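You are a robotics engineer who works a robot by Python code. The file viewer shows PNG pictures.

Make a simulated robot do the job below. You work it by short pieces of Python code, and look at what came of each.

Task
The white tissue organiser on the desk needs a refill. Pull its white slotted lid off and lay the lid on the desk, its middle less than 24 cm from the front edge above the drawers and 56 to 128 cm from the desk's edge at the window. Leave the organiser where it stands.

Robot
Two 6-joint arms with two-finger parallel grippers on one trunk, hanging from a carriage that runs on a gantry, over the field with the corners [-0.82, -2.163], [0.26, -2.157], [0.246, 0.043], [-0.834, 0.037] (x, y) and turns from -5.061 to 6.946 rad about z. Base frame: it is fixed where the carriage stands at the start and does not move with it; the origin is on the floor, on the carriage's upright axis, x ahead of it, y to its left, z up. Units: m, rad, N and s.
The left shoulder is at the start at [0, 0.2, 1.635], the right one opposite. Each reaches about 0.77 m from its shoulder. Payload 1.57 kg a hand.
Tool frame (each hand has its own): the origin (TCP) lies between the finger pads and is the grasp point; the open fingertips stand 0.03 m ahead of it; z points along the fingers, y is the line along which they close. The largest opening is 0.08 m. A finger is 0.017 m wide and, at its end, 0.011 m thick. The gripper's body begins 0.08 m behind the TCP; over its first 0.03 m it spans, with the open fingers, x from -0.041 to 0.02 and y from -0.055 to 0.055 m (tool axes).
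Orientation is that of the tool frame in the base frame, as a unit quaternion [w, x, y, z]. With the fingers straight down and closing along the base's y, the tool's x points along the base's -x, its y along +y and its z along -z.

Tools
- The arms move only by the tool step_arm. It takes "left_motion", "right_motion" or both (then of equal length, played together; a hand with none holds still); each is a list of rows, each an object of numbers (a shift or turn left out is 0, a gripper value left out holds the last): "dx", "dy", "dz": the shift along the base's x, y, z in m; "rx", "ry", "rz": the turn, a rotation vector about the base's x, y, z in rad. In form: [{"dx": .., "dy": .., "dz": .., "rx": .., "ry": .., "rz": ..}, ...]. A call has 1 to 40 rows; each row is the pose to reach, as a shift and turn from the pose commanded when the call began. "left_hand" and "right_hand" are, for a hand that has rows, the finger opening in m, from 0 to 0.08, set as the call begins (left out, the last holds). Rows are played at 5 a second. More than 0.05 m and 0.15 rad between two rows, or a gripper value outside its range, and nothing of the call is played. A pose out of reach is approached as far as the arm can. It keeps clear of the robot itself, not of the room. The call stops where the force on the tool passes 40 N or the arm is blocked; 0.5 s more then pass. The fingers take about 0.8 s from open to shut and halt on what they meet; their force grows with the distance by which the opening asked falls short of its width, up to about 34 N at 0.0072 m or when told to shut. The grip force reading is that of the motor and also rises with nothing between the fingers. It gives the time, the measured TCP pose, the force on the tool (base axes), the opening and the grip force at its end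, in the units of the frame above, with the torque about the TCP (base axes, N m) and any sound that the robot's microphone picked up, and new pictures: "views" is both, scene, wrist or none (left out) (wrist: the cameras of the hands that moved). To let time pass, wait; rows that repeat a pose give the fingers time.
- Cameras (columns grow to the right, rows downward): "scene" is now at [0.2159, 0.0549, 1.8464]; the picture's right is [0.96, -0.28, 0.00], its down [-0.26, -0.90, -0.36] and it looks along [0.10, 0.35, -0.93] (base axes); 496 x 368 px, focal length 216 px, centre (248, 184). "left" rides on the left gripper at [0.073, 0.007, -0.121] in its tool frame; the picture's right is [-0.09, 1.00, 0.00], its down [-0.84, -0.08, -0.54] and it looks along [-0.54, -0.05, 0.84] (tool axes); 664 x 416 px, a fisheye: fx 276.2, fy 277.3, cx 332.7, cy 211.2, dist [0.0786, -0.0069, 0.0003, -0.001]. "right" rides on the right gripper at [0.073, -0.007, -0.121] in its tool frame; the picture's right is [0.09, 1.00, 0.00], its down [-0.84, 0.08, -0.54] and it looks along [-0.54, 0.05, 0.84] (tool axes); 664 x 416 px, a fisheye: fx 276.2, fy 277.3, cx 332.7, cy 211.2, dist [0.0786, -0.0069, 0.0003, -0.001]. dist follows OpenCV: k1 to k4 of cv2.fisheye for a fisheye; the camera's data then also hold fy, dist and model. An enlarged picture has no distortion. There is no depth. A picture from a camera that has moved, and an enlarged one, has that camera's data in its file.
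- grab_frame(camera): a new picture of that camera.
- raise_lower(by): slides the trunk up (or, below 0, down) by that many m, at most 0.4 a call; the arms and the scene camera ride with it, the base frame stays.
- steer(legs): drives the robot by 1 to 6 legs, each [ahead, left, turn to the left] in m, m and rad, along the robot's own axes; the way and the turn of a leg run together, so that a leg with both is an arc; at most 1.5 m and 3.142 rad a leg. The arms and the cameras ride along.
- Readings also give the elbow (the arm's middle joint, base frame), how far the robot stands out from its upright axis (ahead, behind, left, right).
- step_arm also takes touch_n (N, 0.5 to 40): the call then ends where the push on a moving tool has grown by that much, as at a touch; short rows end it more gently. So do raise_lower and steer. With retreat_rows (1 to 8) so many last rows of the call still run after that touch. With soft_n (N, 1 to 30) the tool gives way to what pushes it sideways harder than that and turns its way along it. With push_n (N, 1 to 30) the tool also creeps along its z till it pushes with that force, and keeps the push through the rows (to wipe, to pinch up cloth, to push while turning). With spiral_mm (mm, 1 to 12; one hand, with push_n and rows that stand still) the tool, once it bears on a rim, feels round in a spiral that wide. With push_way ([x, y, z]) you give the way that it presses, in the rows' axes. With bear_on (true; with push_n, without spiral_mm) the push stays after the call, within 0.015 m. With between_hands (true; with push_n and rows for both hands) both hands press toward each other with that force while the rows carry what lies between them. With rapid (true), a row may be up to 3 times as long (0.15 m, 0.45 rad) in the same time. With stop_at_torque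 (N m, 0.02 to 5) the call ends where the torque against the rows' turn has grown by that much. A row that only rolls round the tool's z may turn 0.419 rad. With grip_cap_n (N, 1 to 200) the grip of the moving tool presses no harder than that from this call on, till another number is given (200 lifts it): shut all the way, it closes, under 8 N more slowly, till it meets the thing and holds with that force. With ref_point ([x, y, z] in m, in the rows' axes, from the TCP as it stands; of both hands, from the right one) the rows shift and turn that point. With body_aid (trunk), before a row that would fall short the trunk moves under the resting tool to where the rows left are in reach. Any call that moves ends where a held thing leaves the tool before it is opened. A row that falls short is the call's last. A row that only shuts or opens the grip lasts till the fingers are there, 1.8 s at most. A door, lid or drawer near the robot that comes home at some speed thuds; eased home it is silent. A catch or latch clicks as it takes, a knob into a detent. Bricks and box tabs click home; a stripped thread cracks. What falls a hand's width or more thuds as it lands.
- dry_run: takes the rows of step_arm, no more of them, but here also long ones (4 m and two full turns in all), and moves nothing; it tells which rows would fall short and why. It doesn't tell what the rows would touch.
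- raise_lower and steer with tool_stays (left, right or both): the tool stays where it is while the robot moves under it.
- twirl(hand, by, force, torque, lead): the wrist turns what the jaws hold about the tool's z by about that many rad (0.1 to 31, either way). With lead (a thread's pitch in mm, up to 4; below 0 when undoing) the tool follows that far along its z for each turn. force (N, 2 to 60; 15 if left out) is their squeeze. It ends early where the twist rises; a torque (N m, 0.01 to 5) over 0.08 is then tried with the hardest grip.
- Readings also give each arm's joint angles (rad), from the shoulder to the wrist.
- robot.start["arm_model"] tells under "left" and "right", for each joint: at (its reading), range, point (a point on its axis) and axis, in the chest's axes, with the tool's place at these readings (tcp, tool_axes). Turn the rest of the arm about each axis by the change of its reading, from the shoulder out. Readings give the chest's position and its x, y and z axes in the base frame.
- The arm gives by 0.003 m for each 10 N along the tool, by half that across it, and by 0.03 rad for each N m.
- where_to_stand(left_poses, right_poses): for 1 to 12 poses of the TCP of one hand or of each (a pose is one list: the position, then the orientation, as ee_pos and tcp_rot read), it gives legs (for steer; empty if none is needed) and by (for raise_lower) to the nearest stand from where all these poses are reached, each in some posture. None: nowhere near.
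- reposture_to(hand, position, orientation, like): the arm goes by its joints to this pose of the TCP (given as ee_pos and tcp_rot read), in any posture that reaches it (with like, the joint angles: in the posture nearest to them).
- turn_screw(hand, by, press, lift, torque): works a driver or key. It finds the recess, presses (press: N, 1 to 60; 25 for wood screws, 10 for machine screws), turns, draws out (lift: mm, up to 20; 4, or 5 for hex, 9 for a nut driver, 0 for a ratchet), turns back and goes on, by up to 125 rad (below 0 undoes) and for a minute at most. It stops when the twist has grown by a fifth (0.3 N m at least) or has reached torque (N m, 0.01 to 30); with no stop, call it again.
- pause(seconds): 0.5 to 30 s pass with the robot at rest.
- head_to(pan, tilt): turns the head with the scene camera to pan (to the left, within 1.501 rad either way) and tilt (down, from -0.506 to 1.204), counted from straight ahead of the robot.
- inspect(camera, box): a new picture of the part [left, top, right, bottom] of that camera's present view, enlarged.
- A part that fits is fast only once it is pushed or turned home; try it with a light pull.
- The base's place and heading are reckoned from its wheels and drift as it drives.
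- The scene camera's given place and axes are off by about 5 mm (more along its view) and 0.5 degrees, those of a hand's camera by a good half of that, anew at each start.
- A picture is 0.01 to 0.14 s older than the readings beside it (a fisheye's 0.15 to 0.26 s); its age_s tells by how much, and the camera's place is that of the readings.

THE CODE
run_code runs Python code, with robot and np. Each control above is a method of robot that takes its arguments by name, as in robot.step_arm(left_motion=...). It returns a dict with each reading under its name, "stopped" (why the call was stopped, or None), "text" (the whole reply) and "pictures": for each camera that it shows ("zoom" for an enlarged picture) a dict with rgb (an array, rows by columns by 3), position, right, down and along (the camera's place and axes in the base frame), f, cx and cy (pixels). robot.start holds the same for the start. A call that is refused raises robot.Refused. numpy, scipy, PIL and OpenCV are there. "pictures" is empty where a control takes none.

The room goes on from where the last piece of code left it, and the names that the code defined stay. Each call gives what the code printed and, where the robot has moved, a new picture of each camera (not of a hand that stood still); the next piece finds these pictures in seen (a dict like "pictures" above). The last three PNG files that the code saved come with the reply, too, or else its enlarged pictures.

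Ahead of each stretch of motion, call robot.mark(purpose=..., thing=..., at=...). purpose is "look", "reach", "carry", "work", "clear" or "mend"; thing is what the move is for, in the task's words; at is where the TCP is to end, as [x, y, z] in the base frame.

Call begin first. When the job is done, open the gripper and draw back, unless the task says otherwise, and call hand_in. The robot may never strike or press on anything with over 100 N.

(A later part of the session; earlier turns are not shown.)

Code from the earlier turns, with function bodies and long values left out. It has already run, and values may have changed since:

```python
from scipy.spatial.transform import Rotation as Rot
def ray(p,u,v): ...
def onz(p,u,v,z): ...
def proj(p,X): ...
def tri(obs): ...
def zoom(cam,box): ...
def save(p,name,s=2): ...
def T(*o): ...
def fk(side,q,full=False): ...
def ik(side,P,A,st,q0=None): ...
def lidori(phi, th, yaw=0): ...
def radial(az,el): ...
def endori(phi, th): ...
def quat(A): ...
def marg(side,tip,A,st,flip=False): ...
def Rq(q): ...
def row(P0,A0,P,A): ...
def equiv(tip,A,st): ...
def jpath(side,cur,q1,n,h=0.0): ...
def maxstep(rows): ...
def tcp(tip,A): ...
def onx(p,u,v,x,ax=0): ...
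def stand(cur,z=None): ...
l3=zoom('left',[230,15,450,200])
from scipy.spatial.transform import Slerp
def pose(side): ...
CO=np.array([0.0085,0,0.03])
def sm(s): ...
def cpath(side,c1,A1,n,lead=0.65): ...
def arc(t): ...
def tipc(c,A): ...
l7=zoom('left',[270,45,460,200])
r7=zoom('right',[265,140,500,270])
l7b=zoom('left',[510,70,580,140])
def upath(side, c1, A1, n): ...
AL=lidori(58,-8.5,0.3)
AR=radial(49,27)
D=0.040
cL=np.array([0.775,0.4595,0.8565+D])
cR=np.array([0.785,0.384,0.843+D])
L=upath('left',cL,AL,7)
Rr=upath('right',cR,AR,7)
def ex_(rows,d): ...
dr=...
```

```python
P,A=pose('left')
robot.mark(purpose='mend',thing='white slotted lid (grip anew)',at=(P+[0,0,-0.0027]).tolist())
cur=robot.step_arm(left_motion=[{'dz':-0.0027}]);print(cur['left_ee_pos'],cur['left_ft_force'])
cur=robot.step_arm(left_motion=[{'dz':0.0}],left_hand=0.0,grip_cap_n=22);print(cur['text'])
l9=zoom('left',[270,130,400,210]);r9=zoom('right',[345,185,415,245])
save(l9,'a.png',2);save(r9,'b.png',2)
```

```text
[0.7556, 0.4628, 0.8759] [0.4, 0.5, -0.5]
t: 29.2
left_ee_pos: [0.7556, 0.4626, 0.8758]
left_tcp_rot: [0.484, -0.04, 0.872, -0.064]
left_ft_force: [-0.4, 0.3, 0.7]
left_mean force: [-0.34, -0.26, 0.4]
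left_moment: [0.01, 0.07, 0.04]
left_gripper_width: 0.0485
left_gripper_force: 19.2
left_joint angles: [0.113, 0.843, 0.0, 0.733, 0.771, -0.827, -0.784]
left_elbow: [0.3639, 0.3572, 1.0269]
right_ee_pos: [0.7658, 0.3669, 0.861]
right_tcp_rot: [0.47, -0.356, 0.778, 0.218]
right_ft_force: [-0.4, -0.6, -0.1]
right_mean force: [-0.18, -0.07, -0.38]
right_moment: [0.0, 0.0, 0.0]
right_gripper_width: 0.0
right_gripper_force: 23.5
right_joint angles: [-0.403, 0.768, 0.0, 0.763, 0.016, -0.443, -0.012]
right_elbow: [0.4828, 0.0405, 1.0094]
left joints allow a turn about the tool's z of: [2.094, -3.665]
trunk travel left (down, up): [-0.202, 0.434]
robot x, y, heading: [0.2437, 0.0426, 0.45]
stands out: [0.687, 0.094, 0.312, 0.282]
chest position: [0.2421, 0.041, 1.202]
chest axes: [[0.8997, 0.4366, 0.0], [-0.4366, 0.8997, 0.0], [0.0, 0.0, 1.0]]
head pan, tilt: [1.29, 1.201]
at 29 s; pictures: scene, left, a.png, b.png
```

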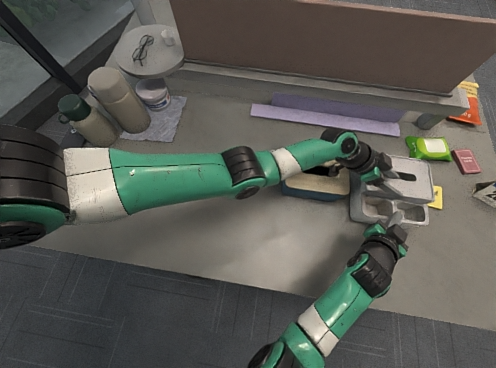

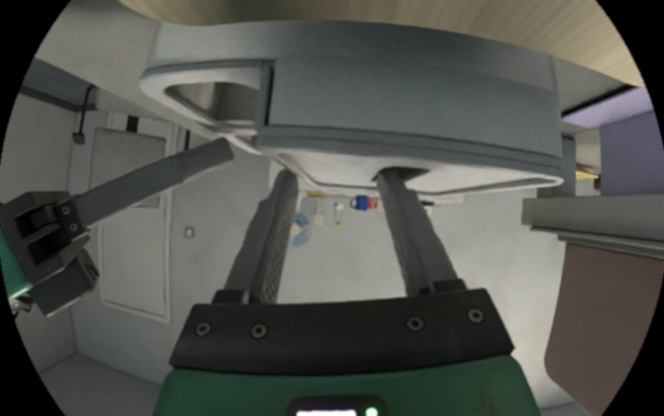

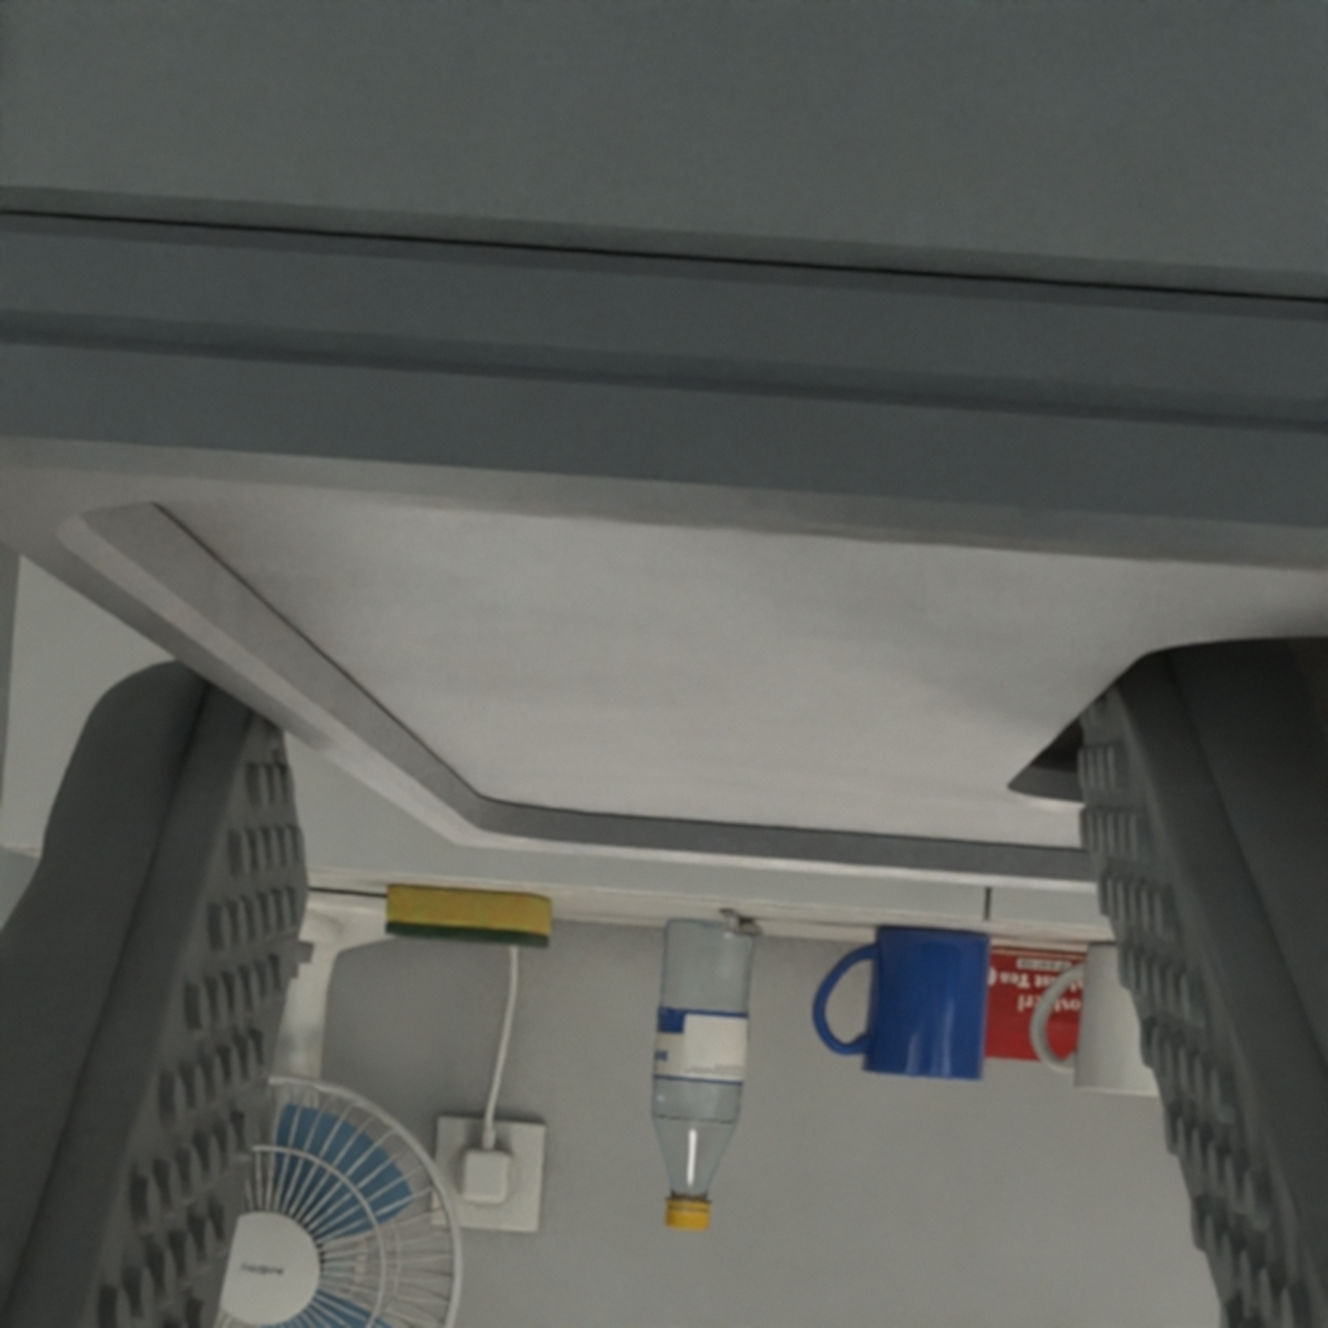

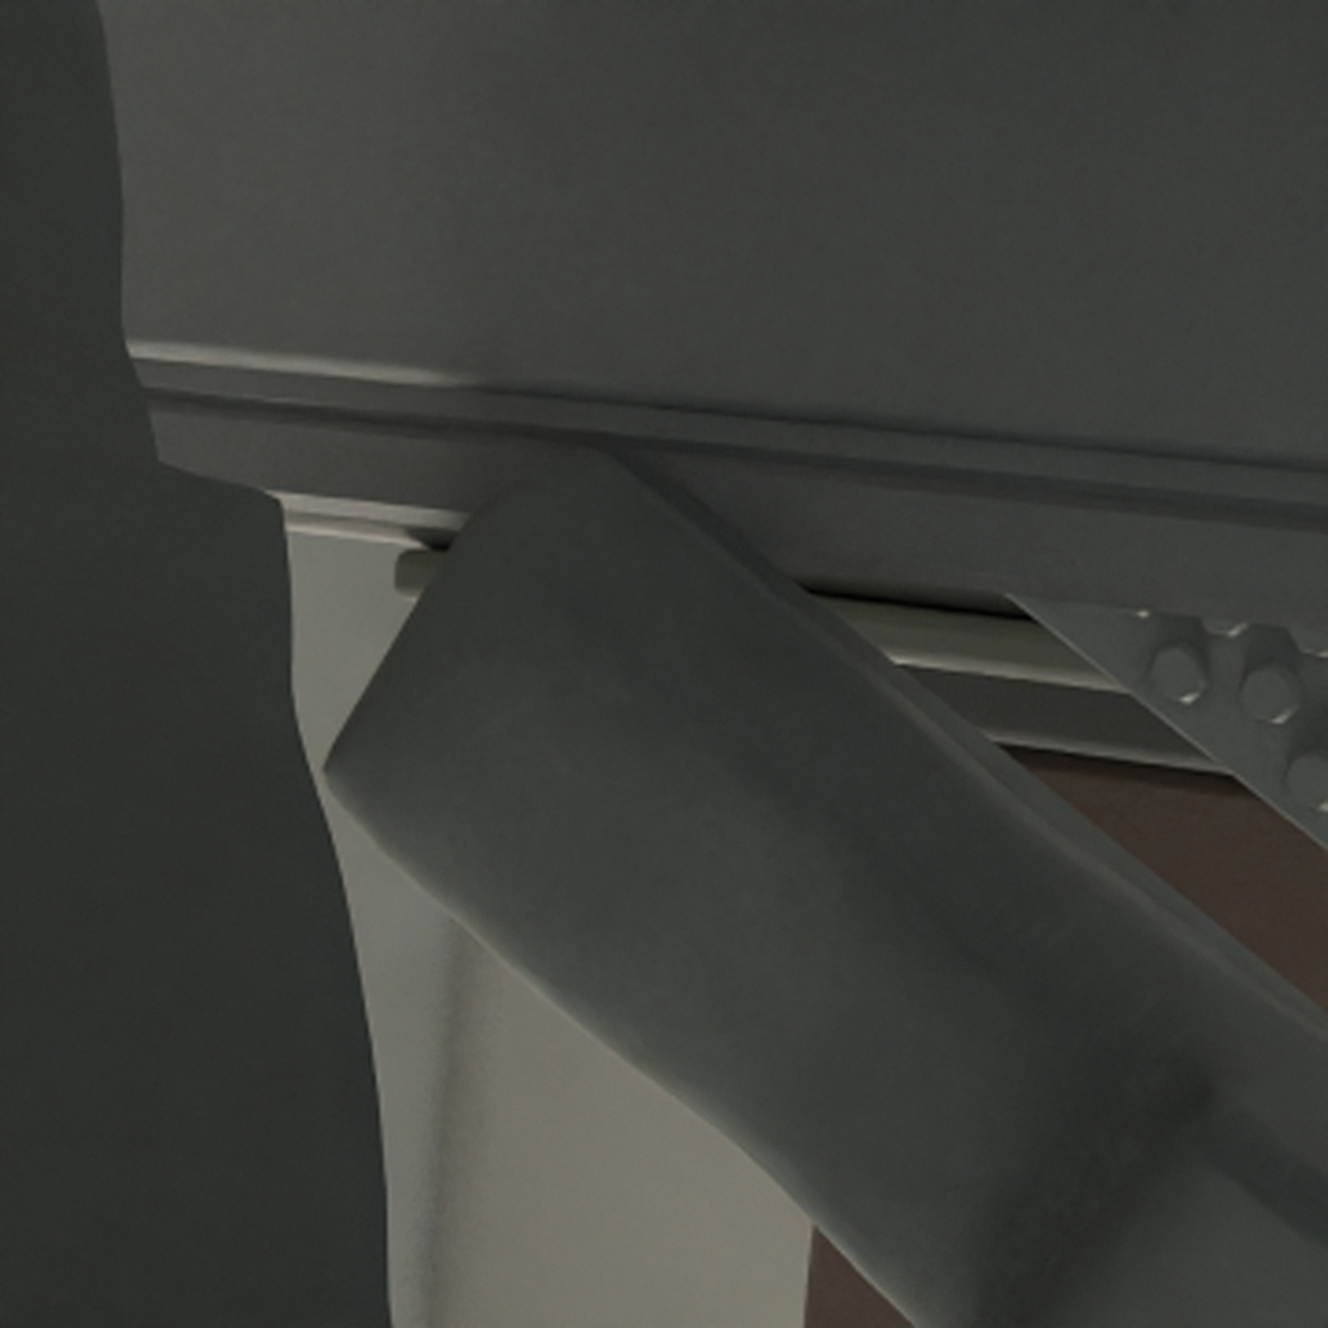

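```python
P,A=pose('left')
robot.mark(purpose='mend',thing='white tissue organiser (back to its place)',at=(P+[-0.001,-0.013,0]).tolist())
L=[{'dx':-0.001*s,'dy':-0.013*s} for s in (0.2,0.5,0.8,1)];Rr=[{'dx':0.002*s,'dy':0.007*s,'dz':-0.002*s} for s in (0.2,0.5,0.8,1)]
dr=robot.dry_run(left_motion=L+[L[-1]],right_motion=Rr+[ex_(Rr,[0,0,-0.014])])['text'];print(dr)
if 'every row' in dr:
    cur=robot.step_arm(left_motion=L,right_motion=Rr,left_hand=0.0,grip_cap_n=200);print(cur['text'])
    s9=zoom('scene',[345,170,440,240]);r9=zoom('right',[290,135,420,245]);l9=zoom('left',[200,110,420,210])
    save(s9,'a.png',2);save(r9,'b.png',1);save(l9,'c.png',1)
```

```text
every row is in reach
t: 30.6
left_ee_pos: [0.753, 0.4507, 0.8765]
left_tcp_rot: [0.483, -0.041, 0.872, -0.063]
left_ft_force: [0.8, 0.8, -1.2]
left_moment: [-0.04, 0.05, 0.02]
left_gripper_width: 0.0483
left_gripper_force: 32.8
left_joint angles: [0.093, 0.789, 0.0, 0.845, 0.723, -0.855, -0.71]
left_elbow: [0.3594, 0.3457, 1.0124]
right_ee_pos: [0.7689, 0.3727, 0.8597]
right_tcp_rot: [0.47, -0.356, 0.778, 0.218]
right_ft_force: [-0.1, -1.0, -0.3]
right_moment: [0.0, 0.01, 0.02]
right_gripper_width: 0.0
right_gripper_force: 23.5
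right_joint angles: [-0.408, 0.817, 0.0, 0.658, 0.005, -0.387, 0.0]
right_elbow: [0.4863, 0.0469, 1.0198]
left joints allow a turn about the tool's z of: [2.269, -3.665]
right joints allow a turn about the tool's z of: [2.967, -2.967]
trunk travel left (down, up): [-0.202, 0.434]
robot x, y, heading: [0.2437, 0.0426, 0.45]
stands out: [0.679, 0.094, 0.301, 0.283]
chest position: [0.2421, 0.041, 1.202]
chest axes: [[0.8997, 0.4366, 0.0], [-0.4366, 0.8997, 0.0001], [0.0, -0.0001, 1.0]]
head pan, tilt: [1.29, 1.201]
at 31 s; pictures: scene, right, left, a.png, b.png, c.png
```

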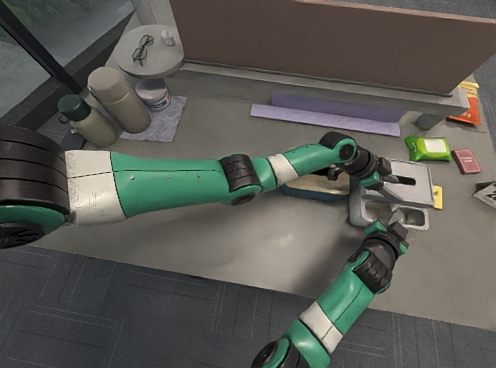

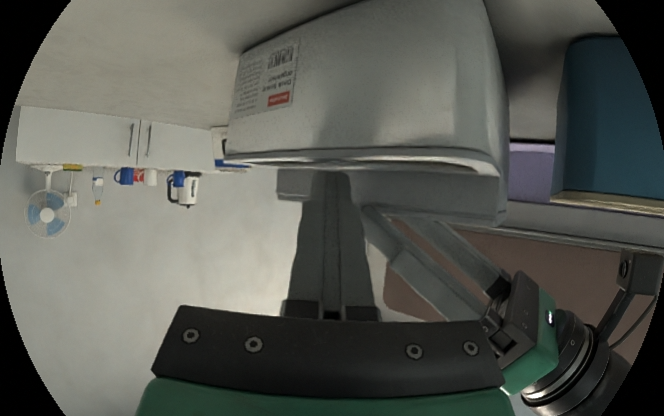

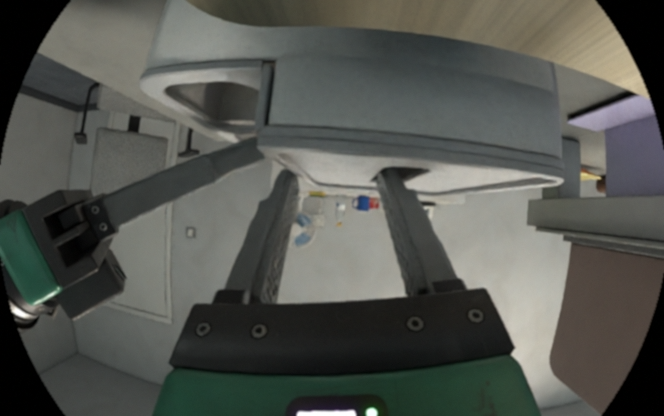

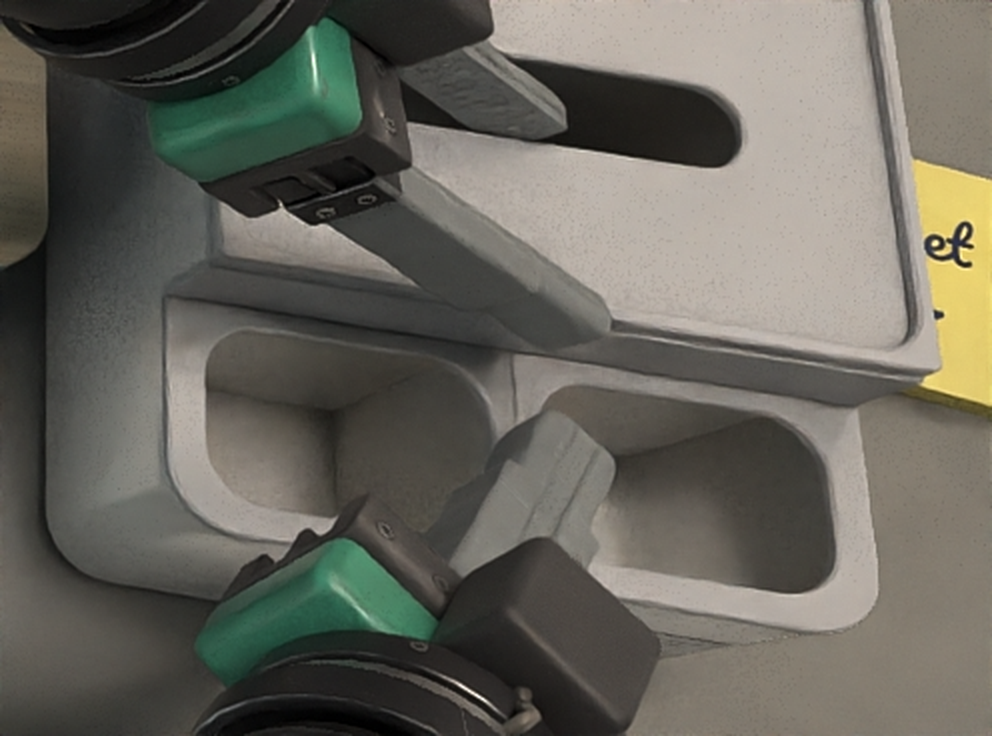

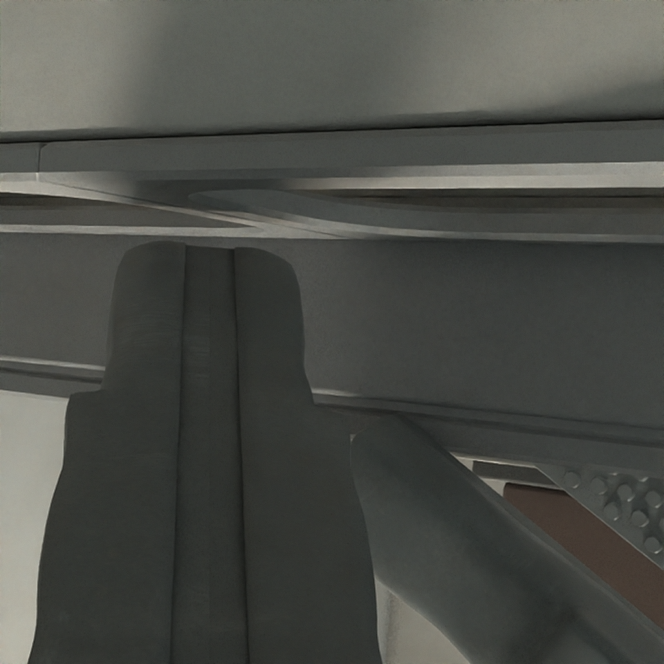

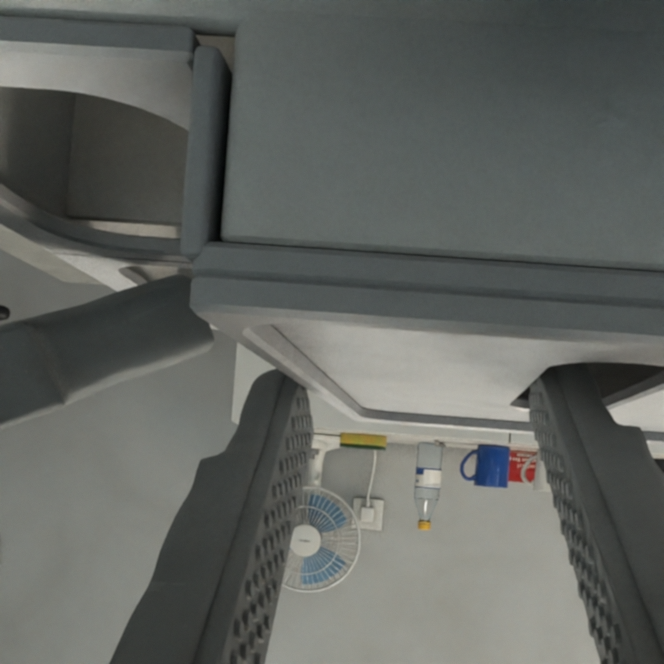

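```python
P,A=pose('right')
robot.mark(purpose='work',thing='white tissue organiser (hold it down)',at=(P+[0,0,-0.004]).tolist())
cur=robot.step_arm(right_motion=[{'dx':-0.001,'dz':-0.002},{'dx':-0.001,'dz':-0.004},{'dx':-0.001,'dz':-0.004}],push_n=26,push_way=[0,0,-1],bear_on=True)
def brief(): print({k:cur[k] for k in cur if any(w in k for w in('ee_pos','force','moment','width','stopped','sound','press'))})
brief()
if cur['stopped'] is None and cur['right_ft_force'][2]>18:
    Pg,Ag=pose('left')
    robot.mark(purpose='work',thing='white slotted lid (pull off)',at=(Pg+[0,0,0.018]).tolist())
    cur=robot.step_arm(left_motion=[{'dz':0.002},{'dz':0.004}]);print(cur['text'])
    r10=zoom('right',[260,120,520,280]);save(r10,'a.png',2)
```

```text
{'stopped': None, 'left_ee_pos': [0.753, 0.4507, 0.8764], 'left_ft_force': [-3.9, -2.1, 0.9], 'left_moment': [0.02, -0.03, 0.03], 'left_gripper_width': 0.0483, 'left_gripper_force': 33.4, 'right_ee_pos': [0.7709, 0.3782, 0.8549], 'right_ft_force': [-1.6, -0.5, 25.7], 'right_still pressing with': 26, 'right_moment': [0.45, -0.4, 0.0], 'right_gripper_width': 0.0, 'right_gripper_force': 23.7}
t: 32.6
left_ee_pos: [0.7532, 0.4505, 0.8767]
left_tcp_rot: [0.48, -0.04, 0.874, -0.063]
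left_ft_force: [-1.3, 1.7, -11.2]
left_moment: [0.04, 0.06, -0.04]
left_gripper_width: 0.0483
left_gripper_force: 32.7
left_joint angles: [0.091, 0.785, 0.0, 0.853, 0.71, -0.864, -0.7]
left_elbow: [0.3583, 0.3459, 1.0125]
right_ee_pos: [0.772, 0.3789, 0.8539]
right_tcp_rot: [0.488, -0.351, 0.766, 0.227]
right_ft_force: [1.2, 0.0, 27.6]
right_still pressing with: 26
right_moment: [0.45, -0.42, -0.02]
right_gripper_width: 0.0
right_gripper_force: 23.8
right_joint angles: [-0.41, 0.881, 0.0, 0.454, 0.0, -0.201, 0.005]
right_elbow: [0.4943, 0.0555, 1.0378]
left joints allow a turn about the tool's z of: [2.269, -3.665]
trunk travel left (down, up): [-0.202, 0.434]
robot x, y, heading: [0.2437, 0.0426, 0.45]
stands out: [0.679, 0.094, 0.3, 0.282]
chest position: [0.243, 0.0416, 1.2031]
chest axes: [[0.8996, 0.4367, 0.0009], [-0.4367, 0.8996, 0.0003], [-0.0007, -0.0006, 1.0]]
head pan, tilt: [1.29, 1.201]
at 33 s; pictures: scene, right, a.png
```

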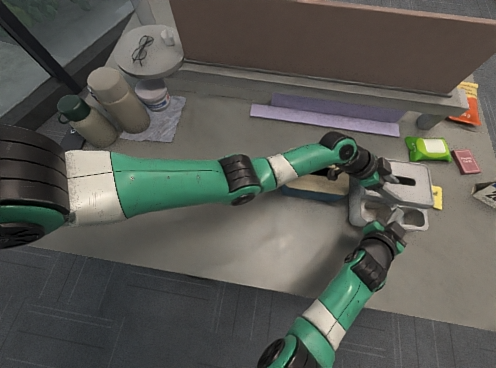

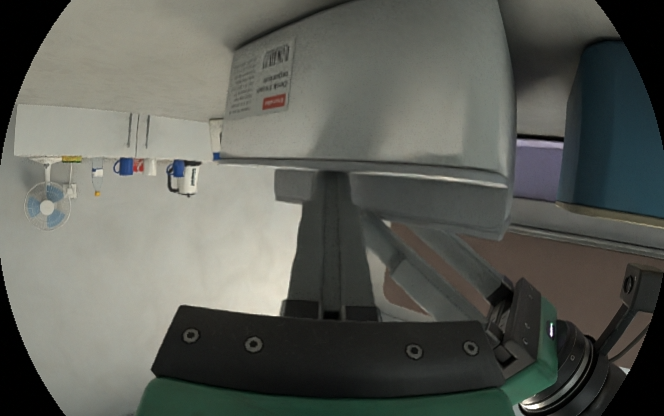

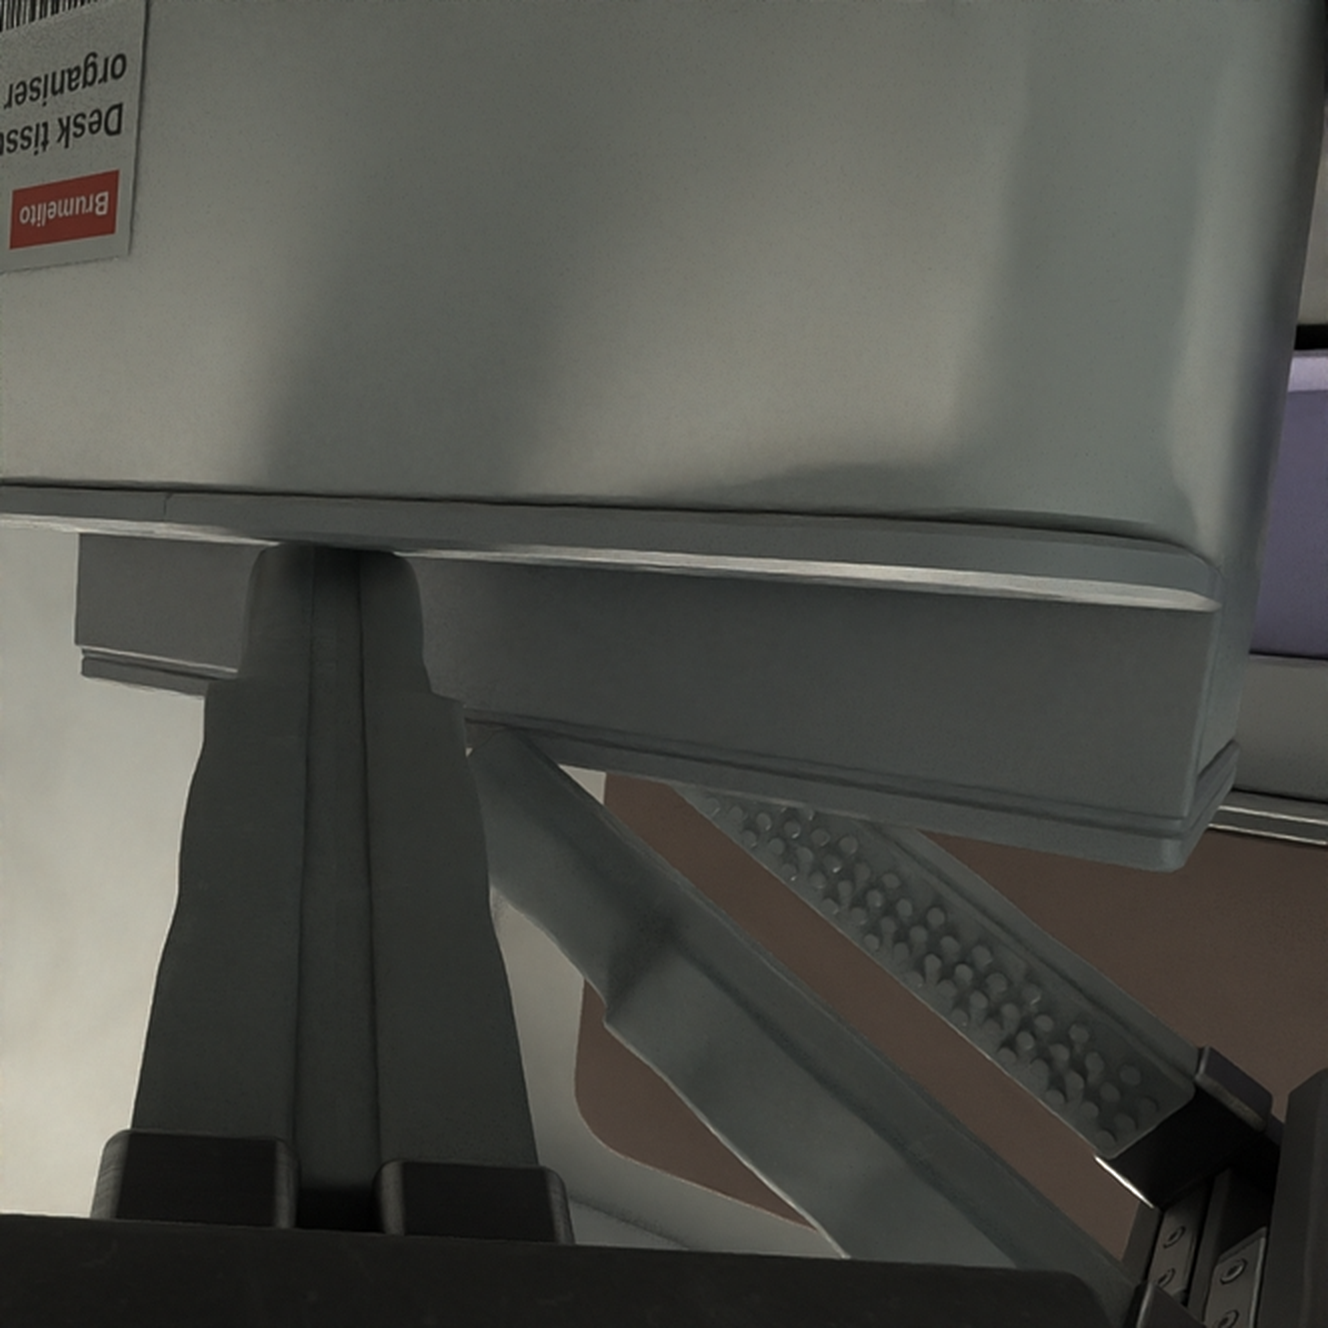

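```python
cur=robot.step_arm(left_motion=[{'dz':0.002},{'dz':0.004}]);print(cur['text'])
r10=zoom('right',[260,120,520,280]);save(r10,'a.png',2)
```

```text
t: 33.4
left_ee_pos: [0.754, 0.4495, 0.8781]
left_tcp_rot: [0.476, -0.035, 0.877, -0.058]
left_ft_force: [0.3, -1.4, -21.4]
left_moment: [0.46, 0.47, -0.11]
left_gripper_width: 0.0484
left_gripper_force: 33.1
left_joint angles: [0.086, 0.791, 0.0, 0.866, 0.686, -0.878, -0.688]
left_elbow: [0.3599, 0.3441, 1.0131]
right_ee_pos: [0.7731, 0.3777, 0.8542]
right_tcp_rot: [0.489, -0.35, 0.766, 0.226]
right_ft_force: [1.2, -1.0, 28.5]
right_still pressing with: 26
right_moment: [0.51, -0.45, -0.05]
right_gripper_width: 0.0
right_gripper_force: 23.9
right_joint angles: [-0.41, 0.881, 0.0, 0.456, -0.002, -0.201, 0.007]
right_elbow: [0.4943, 0.0555, 1.0378]
left joints allow a turn about the tool's z of: [2.269, -3.665]
trunk travel left (down, up): [-0.202, 0.434]
robot x, y, heading: [0.2437, 0.0425, 0.45]
stands out: [0.679, 0.094, 0.297, 0.283]
chest position: [0.2435, 0.0409, 1.2023]
chest axes: [[0.8997, 0.4365, 0.0002], [-0.4365, 0.8997, -0.0003], [-0.0004, 0.0002, 1.0]]
head pan, tilt: [1.29, 1.201]
at 33 s; pictures: scene, a.png
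```

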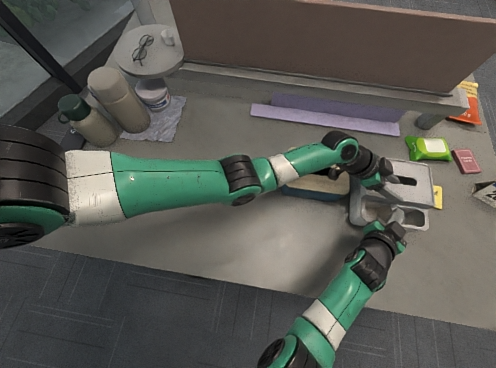

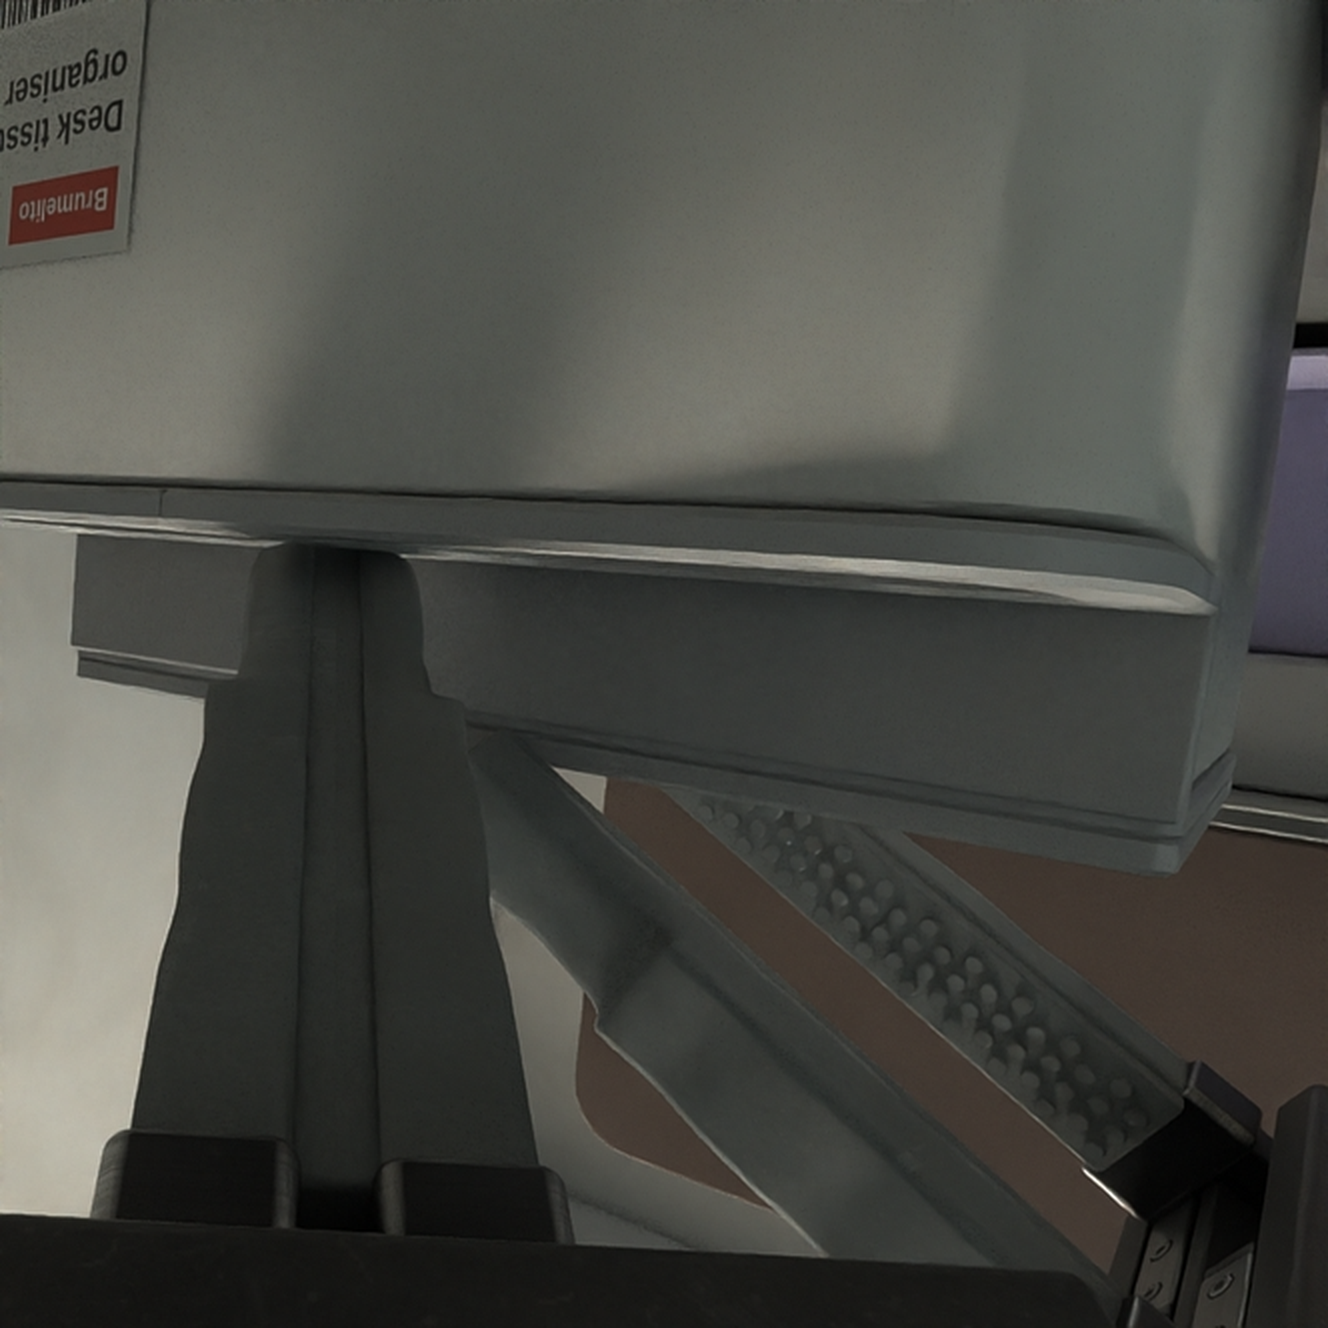

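```python
l11=zoom('left',[270,130,400,210]);r11=zoom('right',[345,185,415,245]);l11b=zoom('left',[200,110,420,210])
save(l11,'a.png',2);save(r11,'b.png',1);save(l11b,'c.png',1)
```

```text
at 33 s; pictures: a.png, b.png, c.png
```

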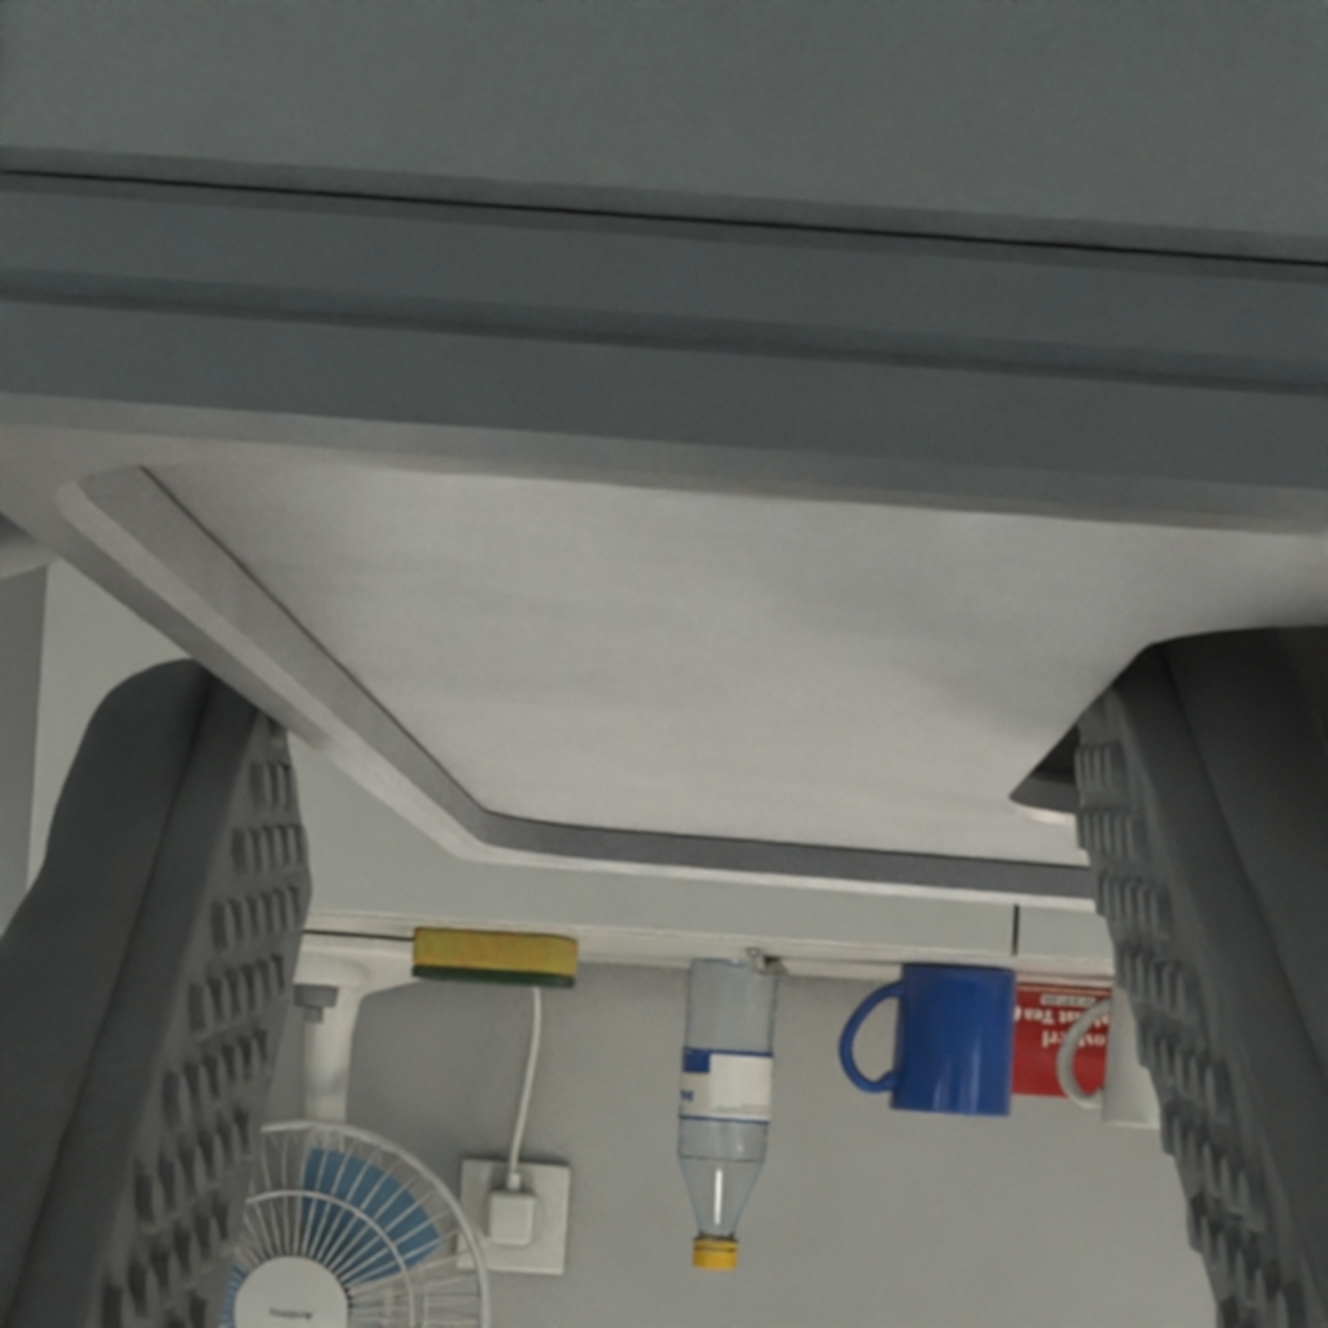

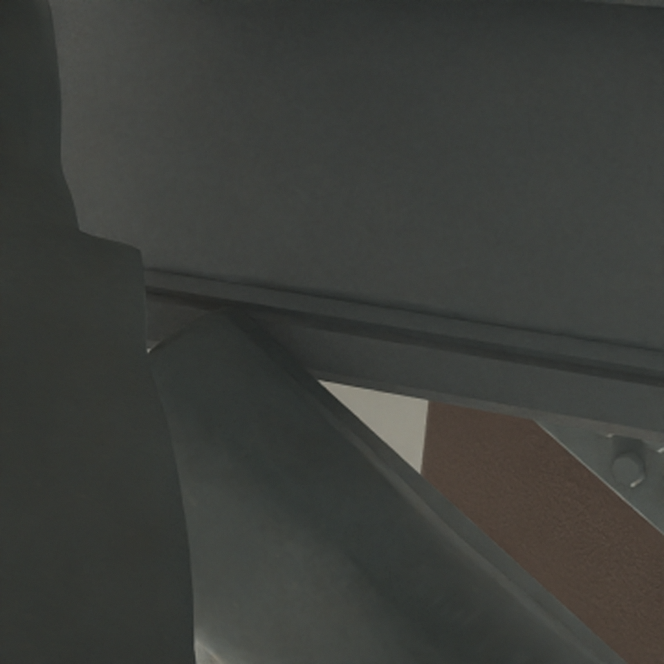

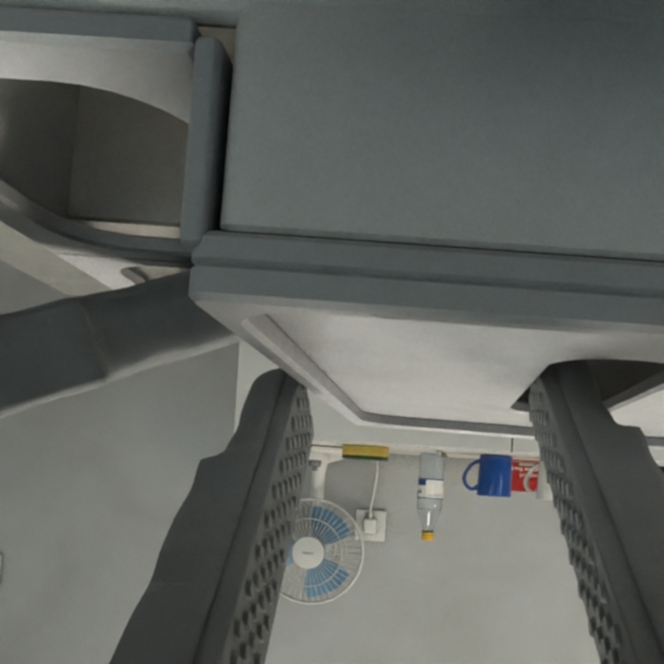

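```python
P,A=pose('right')
robot.mark(purpose='work',thing='white tissue organiser (hold it down)',at=P.tolist())
cur=robot.step_arm(right_motion=[{'dz':0.0}],push_n=30,push_way=[0,0,-1],bear_on=True);brief()
if cur['stopped'] is None and cur['right_ft_force'][2]>24:
    robot.mark(purpose='work',thing='white slotted lid (pull off)',at=(Pg+[0,0,0.018]).tolist())
    cur=robot.step_arm(left_motion=[{'dz':0.003,'dy':0.001}]);print(cur['text'])
r10=zoom('right',[260,120,520,280]);save(r10,'a.png',1);save(zoom('left',[200,110,420,210]),'b.png',1)
```

```text
{'stopped': None, 'left_ee_pos': [0.7542, 0.4494, 0.8786], 'left_ft_force': [-0.9, -1.8, -21.6], 'left_moment': [0.47, 0.47, -0.25], 'left_gripper_width': 0.0483, 'left_gripper_force': 33.4, 'right_ee_pos': [0.7731, 0.3776, 0.8543], 'right_ft_force': [0.5, -1.3, 27.4], 'right_still pressing with': 30, 'right_moment': [0.52, -0.44, -0.05], 'right_gripper_width': 0.0, 'right_gripper_force': 23.2}
t: 34.3
left_ee_pos: [0.7543, 0.4502, 0.8808]
left_tcp_rot: [0.477, -0.035, 0.876, -0.058]
left_ft_force: [-0.3, -1.0, -21.8]
left_moment: [0.56, 0.43, -0.13]
left_gripper_width: 0.0484
left_gripper_force: 33.8
left_joint angles: [0.087, 0.796, 0.0, 0.862, 0.684, -0.88, -0.686]
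left_elbow: [0.3619, 0.3433, 1.0155]
right_ee_pos: [0.7732, 0.3791, 0.856]
right_tcp_rot: [0.489, -0.35, 0.767, 0.226]
right_ft_force: [0.4, -0.7, 27.7]
right_still pressing with: 30
right_moment: [0.51, -0.43, -0.01]
right_gripper_width: 0.0
right_gripper_force: 23.6
right_joint angles: [-0.412, 0.883, 0.0, 0.456, -0.002, -0.199, 0.007]
right_elbow: [0.4959, 0.0566, 1.0369]
left joints allow a turn about the tool's z of: [2.269, -3.665]
trunk travel left (down, up): [-0.202, 0.434]
robot x, y, heading: [0.2437, 0.0426, 0.45]
stands out: [0.68, 0.094, 0.298, 0.283]
chest position: [0.2435, 0.0412, 1.2025]
chest axes: [[0.8996, 0.4367, 0.0003], [-0.4367, 0.8996, -0.0002], [-0.0004, 0.0, 1.0]]
head pan, tilt: [1.29, 1.201]
at 34 s; pictures: scene, a.png, b.png
```

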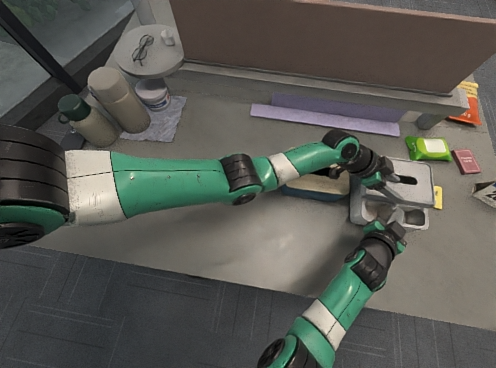

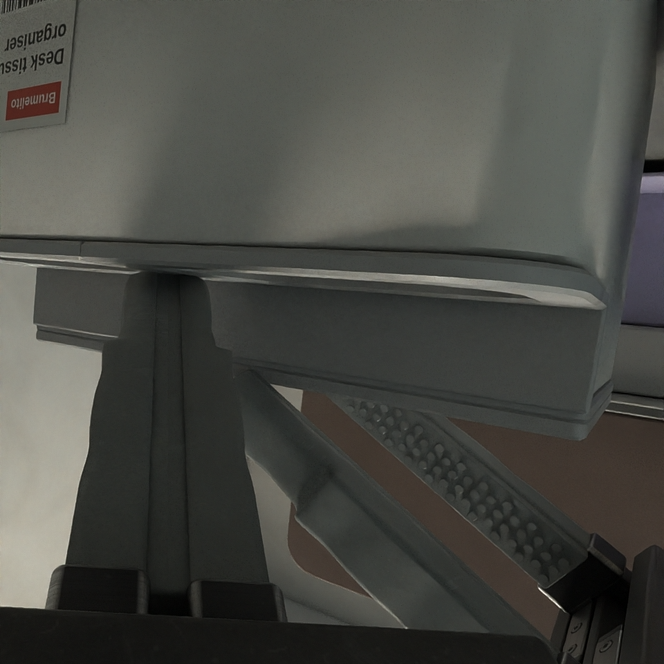

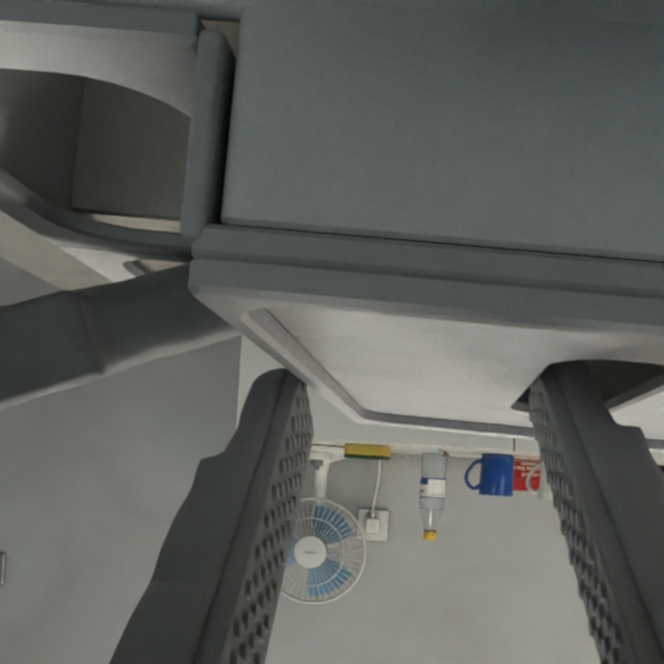

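```python
robot.mark(purpose='work',thing='white slotted lid (pull off)',at=(Pg+[0,0,0.018]).tolist())
L=[{'dy':0.002},{'dy':0.004,'dz':0.0005}];Rr=[{'dy':-0.002,'dz':-0.001},{'dy':-0.004,'dz':-0.002}]
print(robot.dry_run(left_motion=L,right_motion=Rr)['text'])
cur=robot.step_arm(left_motion=L,right_motion=Rr);print(cur['text'])
r10=zoom('right',[260,120,520,280]);save(r10,'a.png',1);save(zoom('left',[200,110,420,210]),'b.png',1)
```

```text
every row is in reach
t: 36.3
left_ee_pos: [0.7532, 0.4551, 0.8879]
left_tcp_rot: [0.484, -0.038, 0.872, -0.062]
left_ft_force: [0.0, -0.7, 0.0]
left_moment: [0.01, 0.01, 0.0]
left_gripper_width: 0.0001
left_gripper_force: 25.8
left_joint angles: [0.101, 0.805, 0.0, 0.864, 0.712, -0.888, -0.696]
left_elbow: [0.3607, 0.3437, 1.0161]
right_ee_pos: [0.7725, 0.3737, 0.8538]
right_tcp_rot: [0.493, -0.349, 0.764, 0.229]
right_ft_force: [0.2, -0.7, 2.2]
right_moment: [0.06, -0.01, -0.01]
right_gripper_width: 0.0
right_gripper_force: 23.4
right_joint angles: [-0.405, 0.845, 0.0, 0.524, 0.024, -0.22, -0.021]
right_elbow: [0.4908, 0.0488, 1.0258]
left joints allow a turn about the tool's z of: [2.269, -3.665]
right joints allow a turn about the tool's z of: [2.967, -2.967]
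trunk travel left (down, up): [-0.203, 0.433]
robot x, y, heading: [0.2436, 0.0425, 0.45]
stands out: [0.671, 0.094, 0.305, 0.282]
chest position: [0.2431, 0.0411, 1.2019]
chest axes: [[0.8996, 0.4366, 0.0], [-0.4366, 0.8996, 0.0], [0.0, 0.0, 1.0]]
head pan, tilt: [1.29, 1.201]
stopped in row 2 (left hand): the held thing left the tool; the commanded pose is now the measured one
at 36 s; pictures: scene, right, left, a.png, b.png
```

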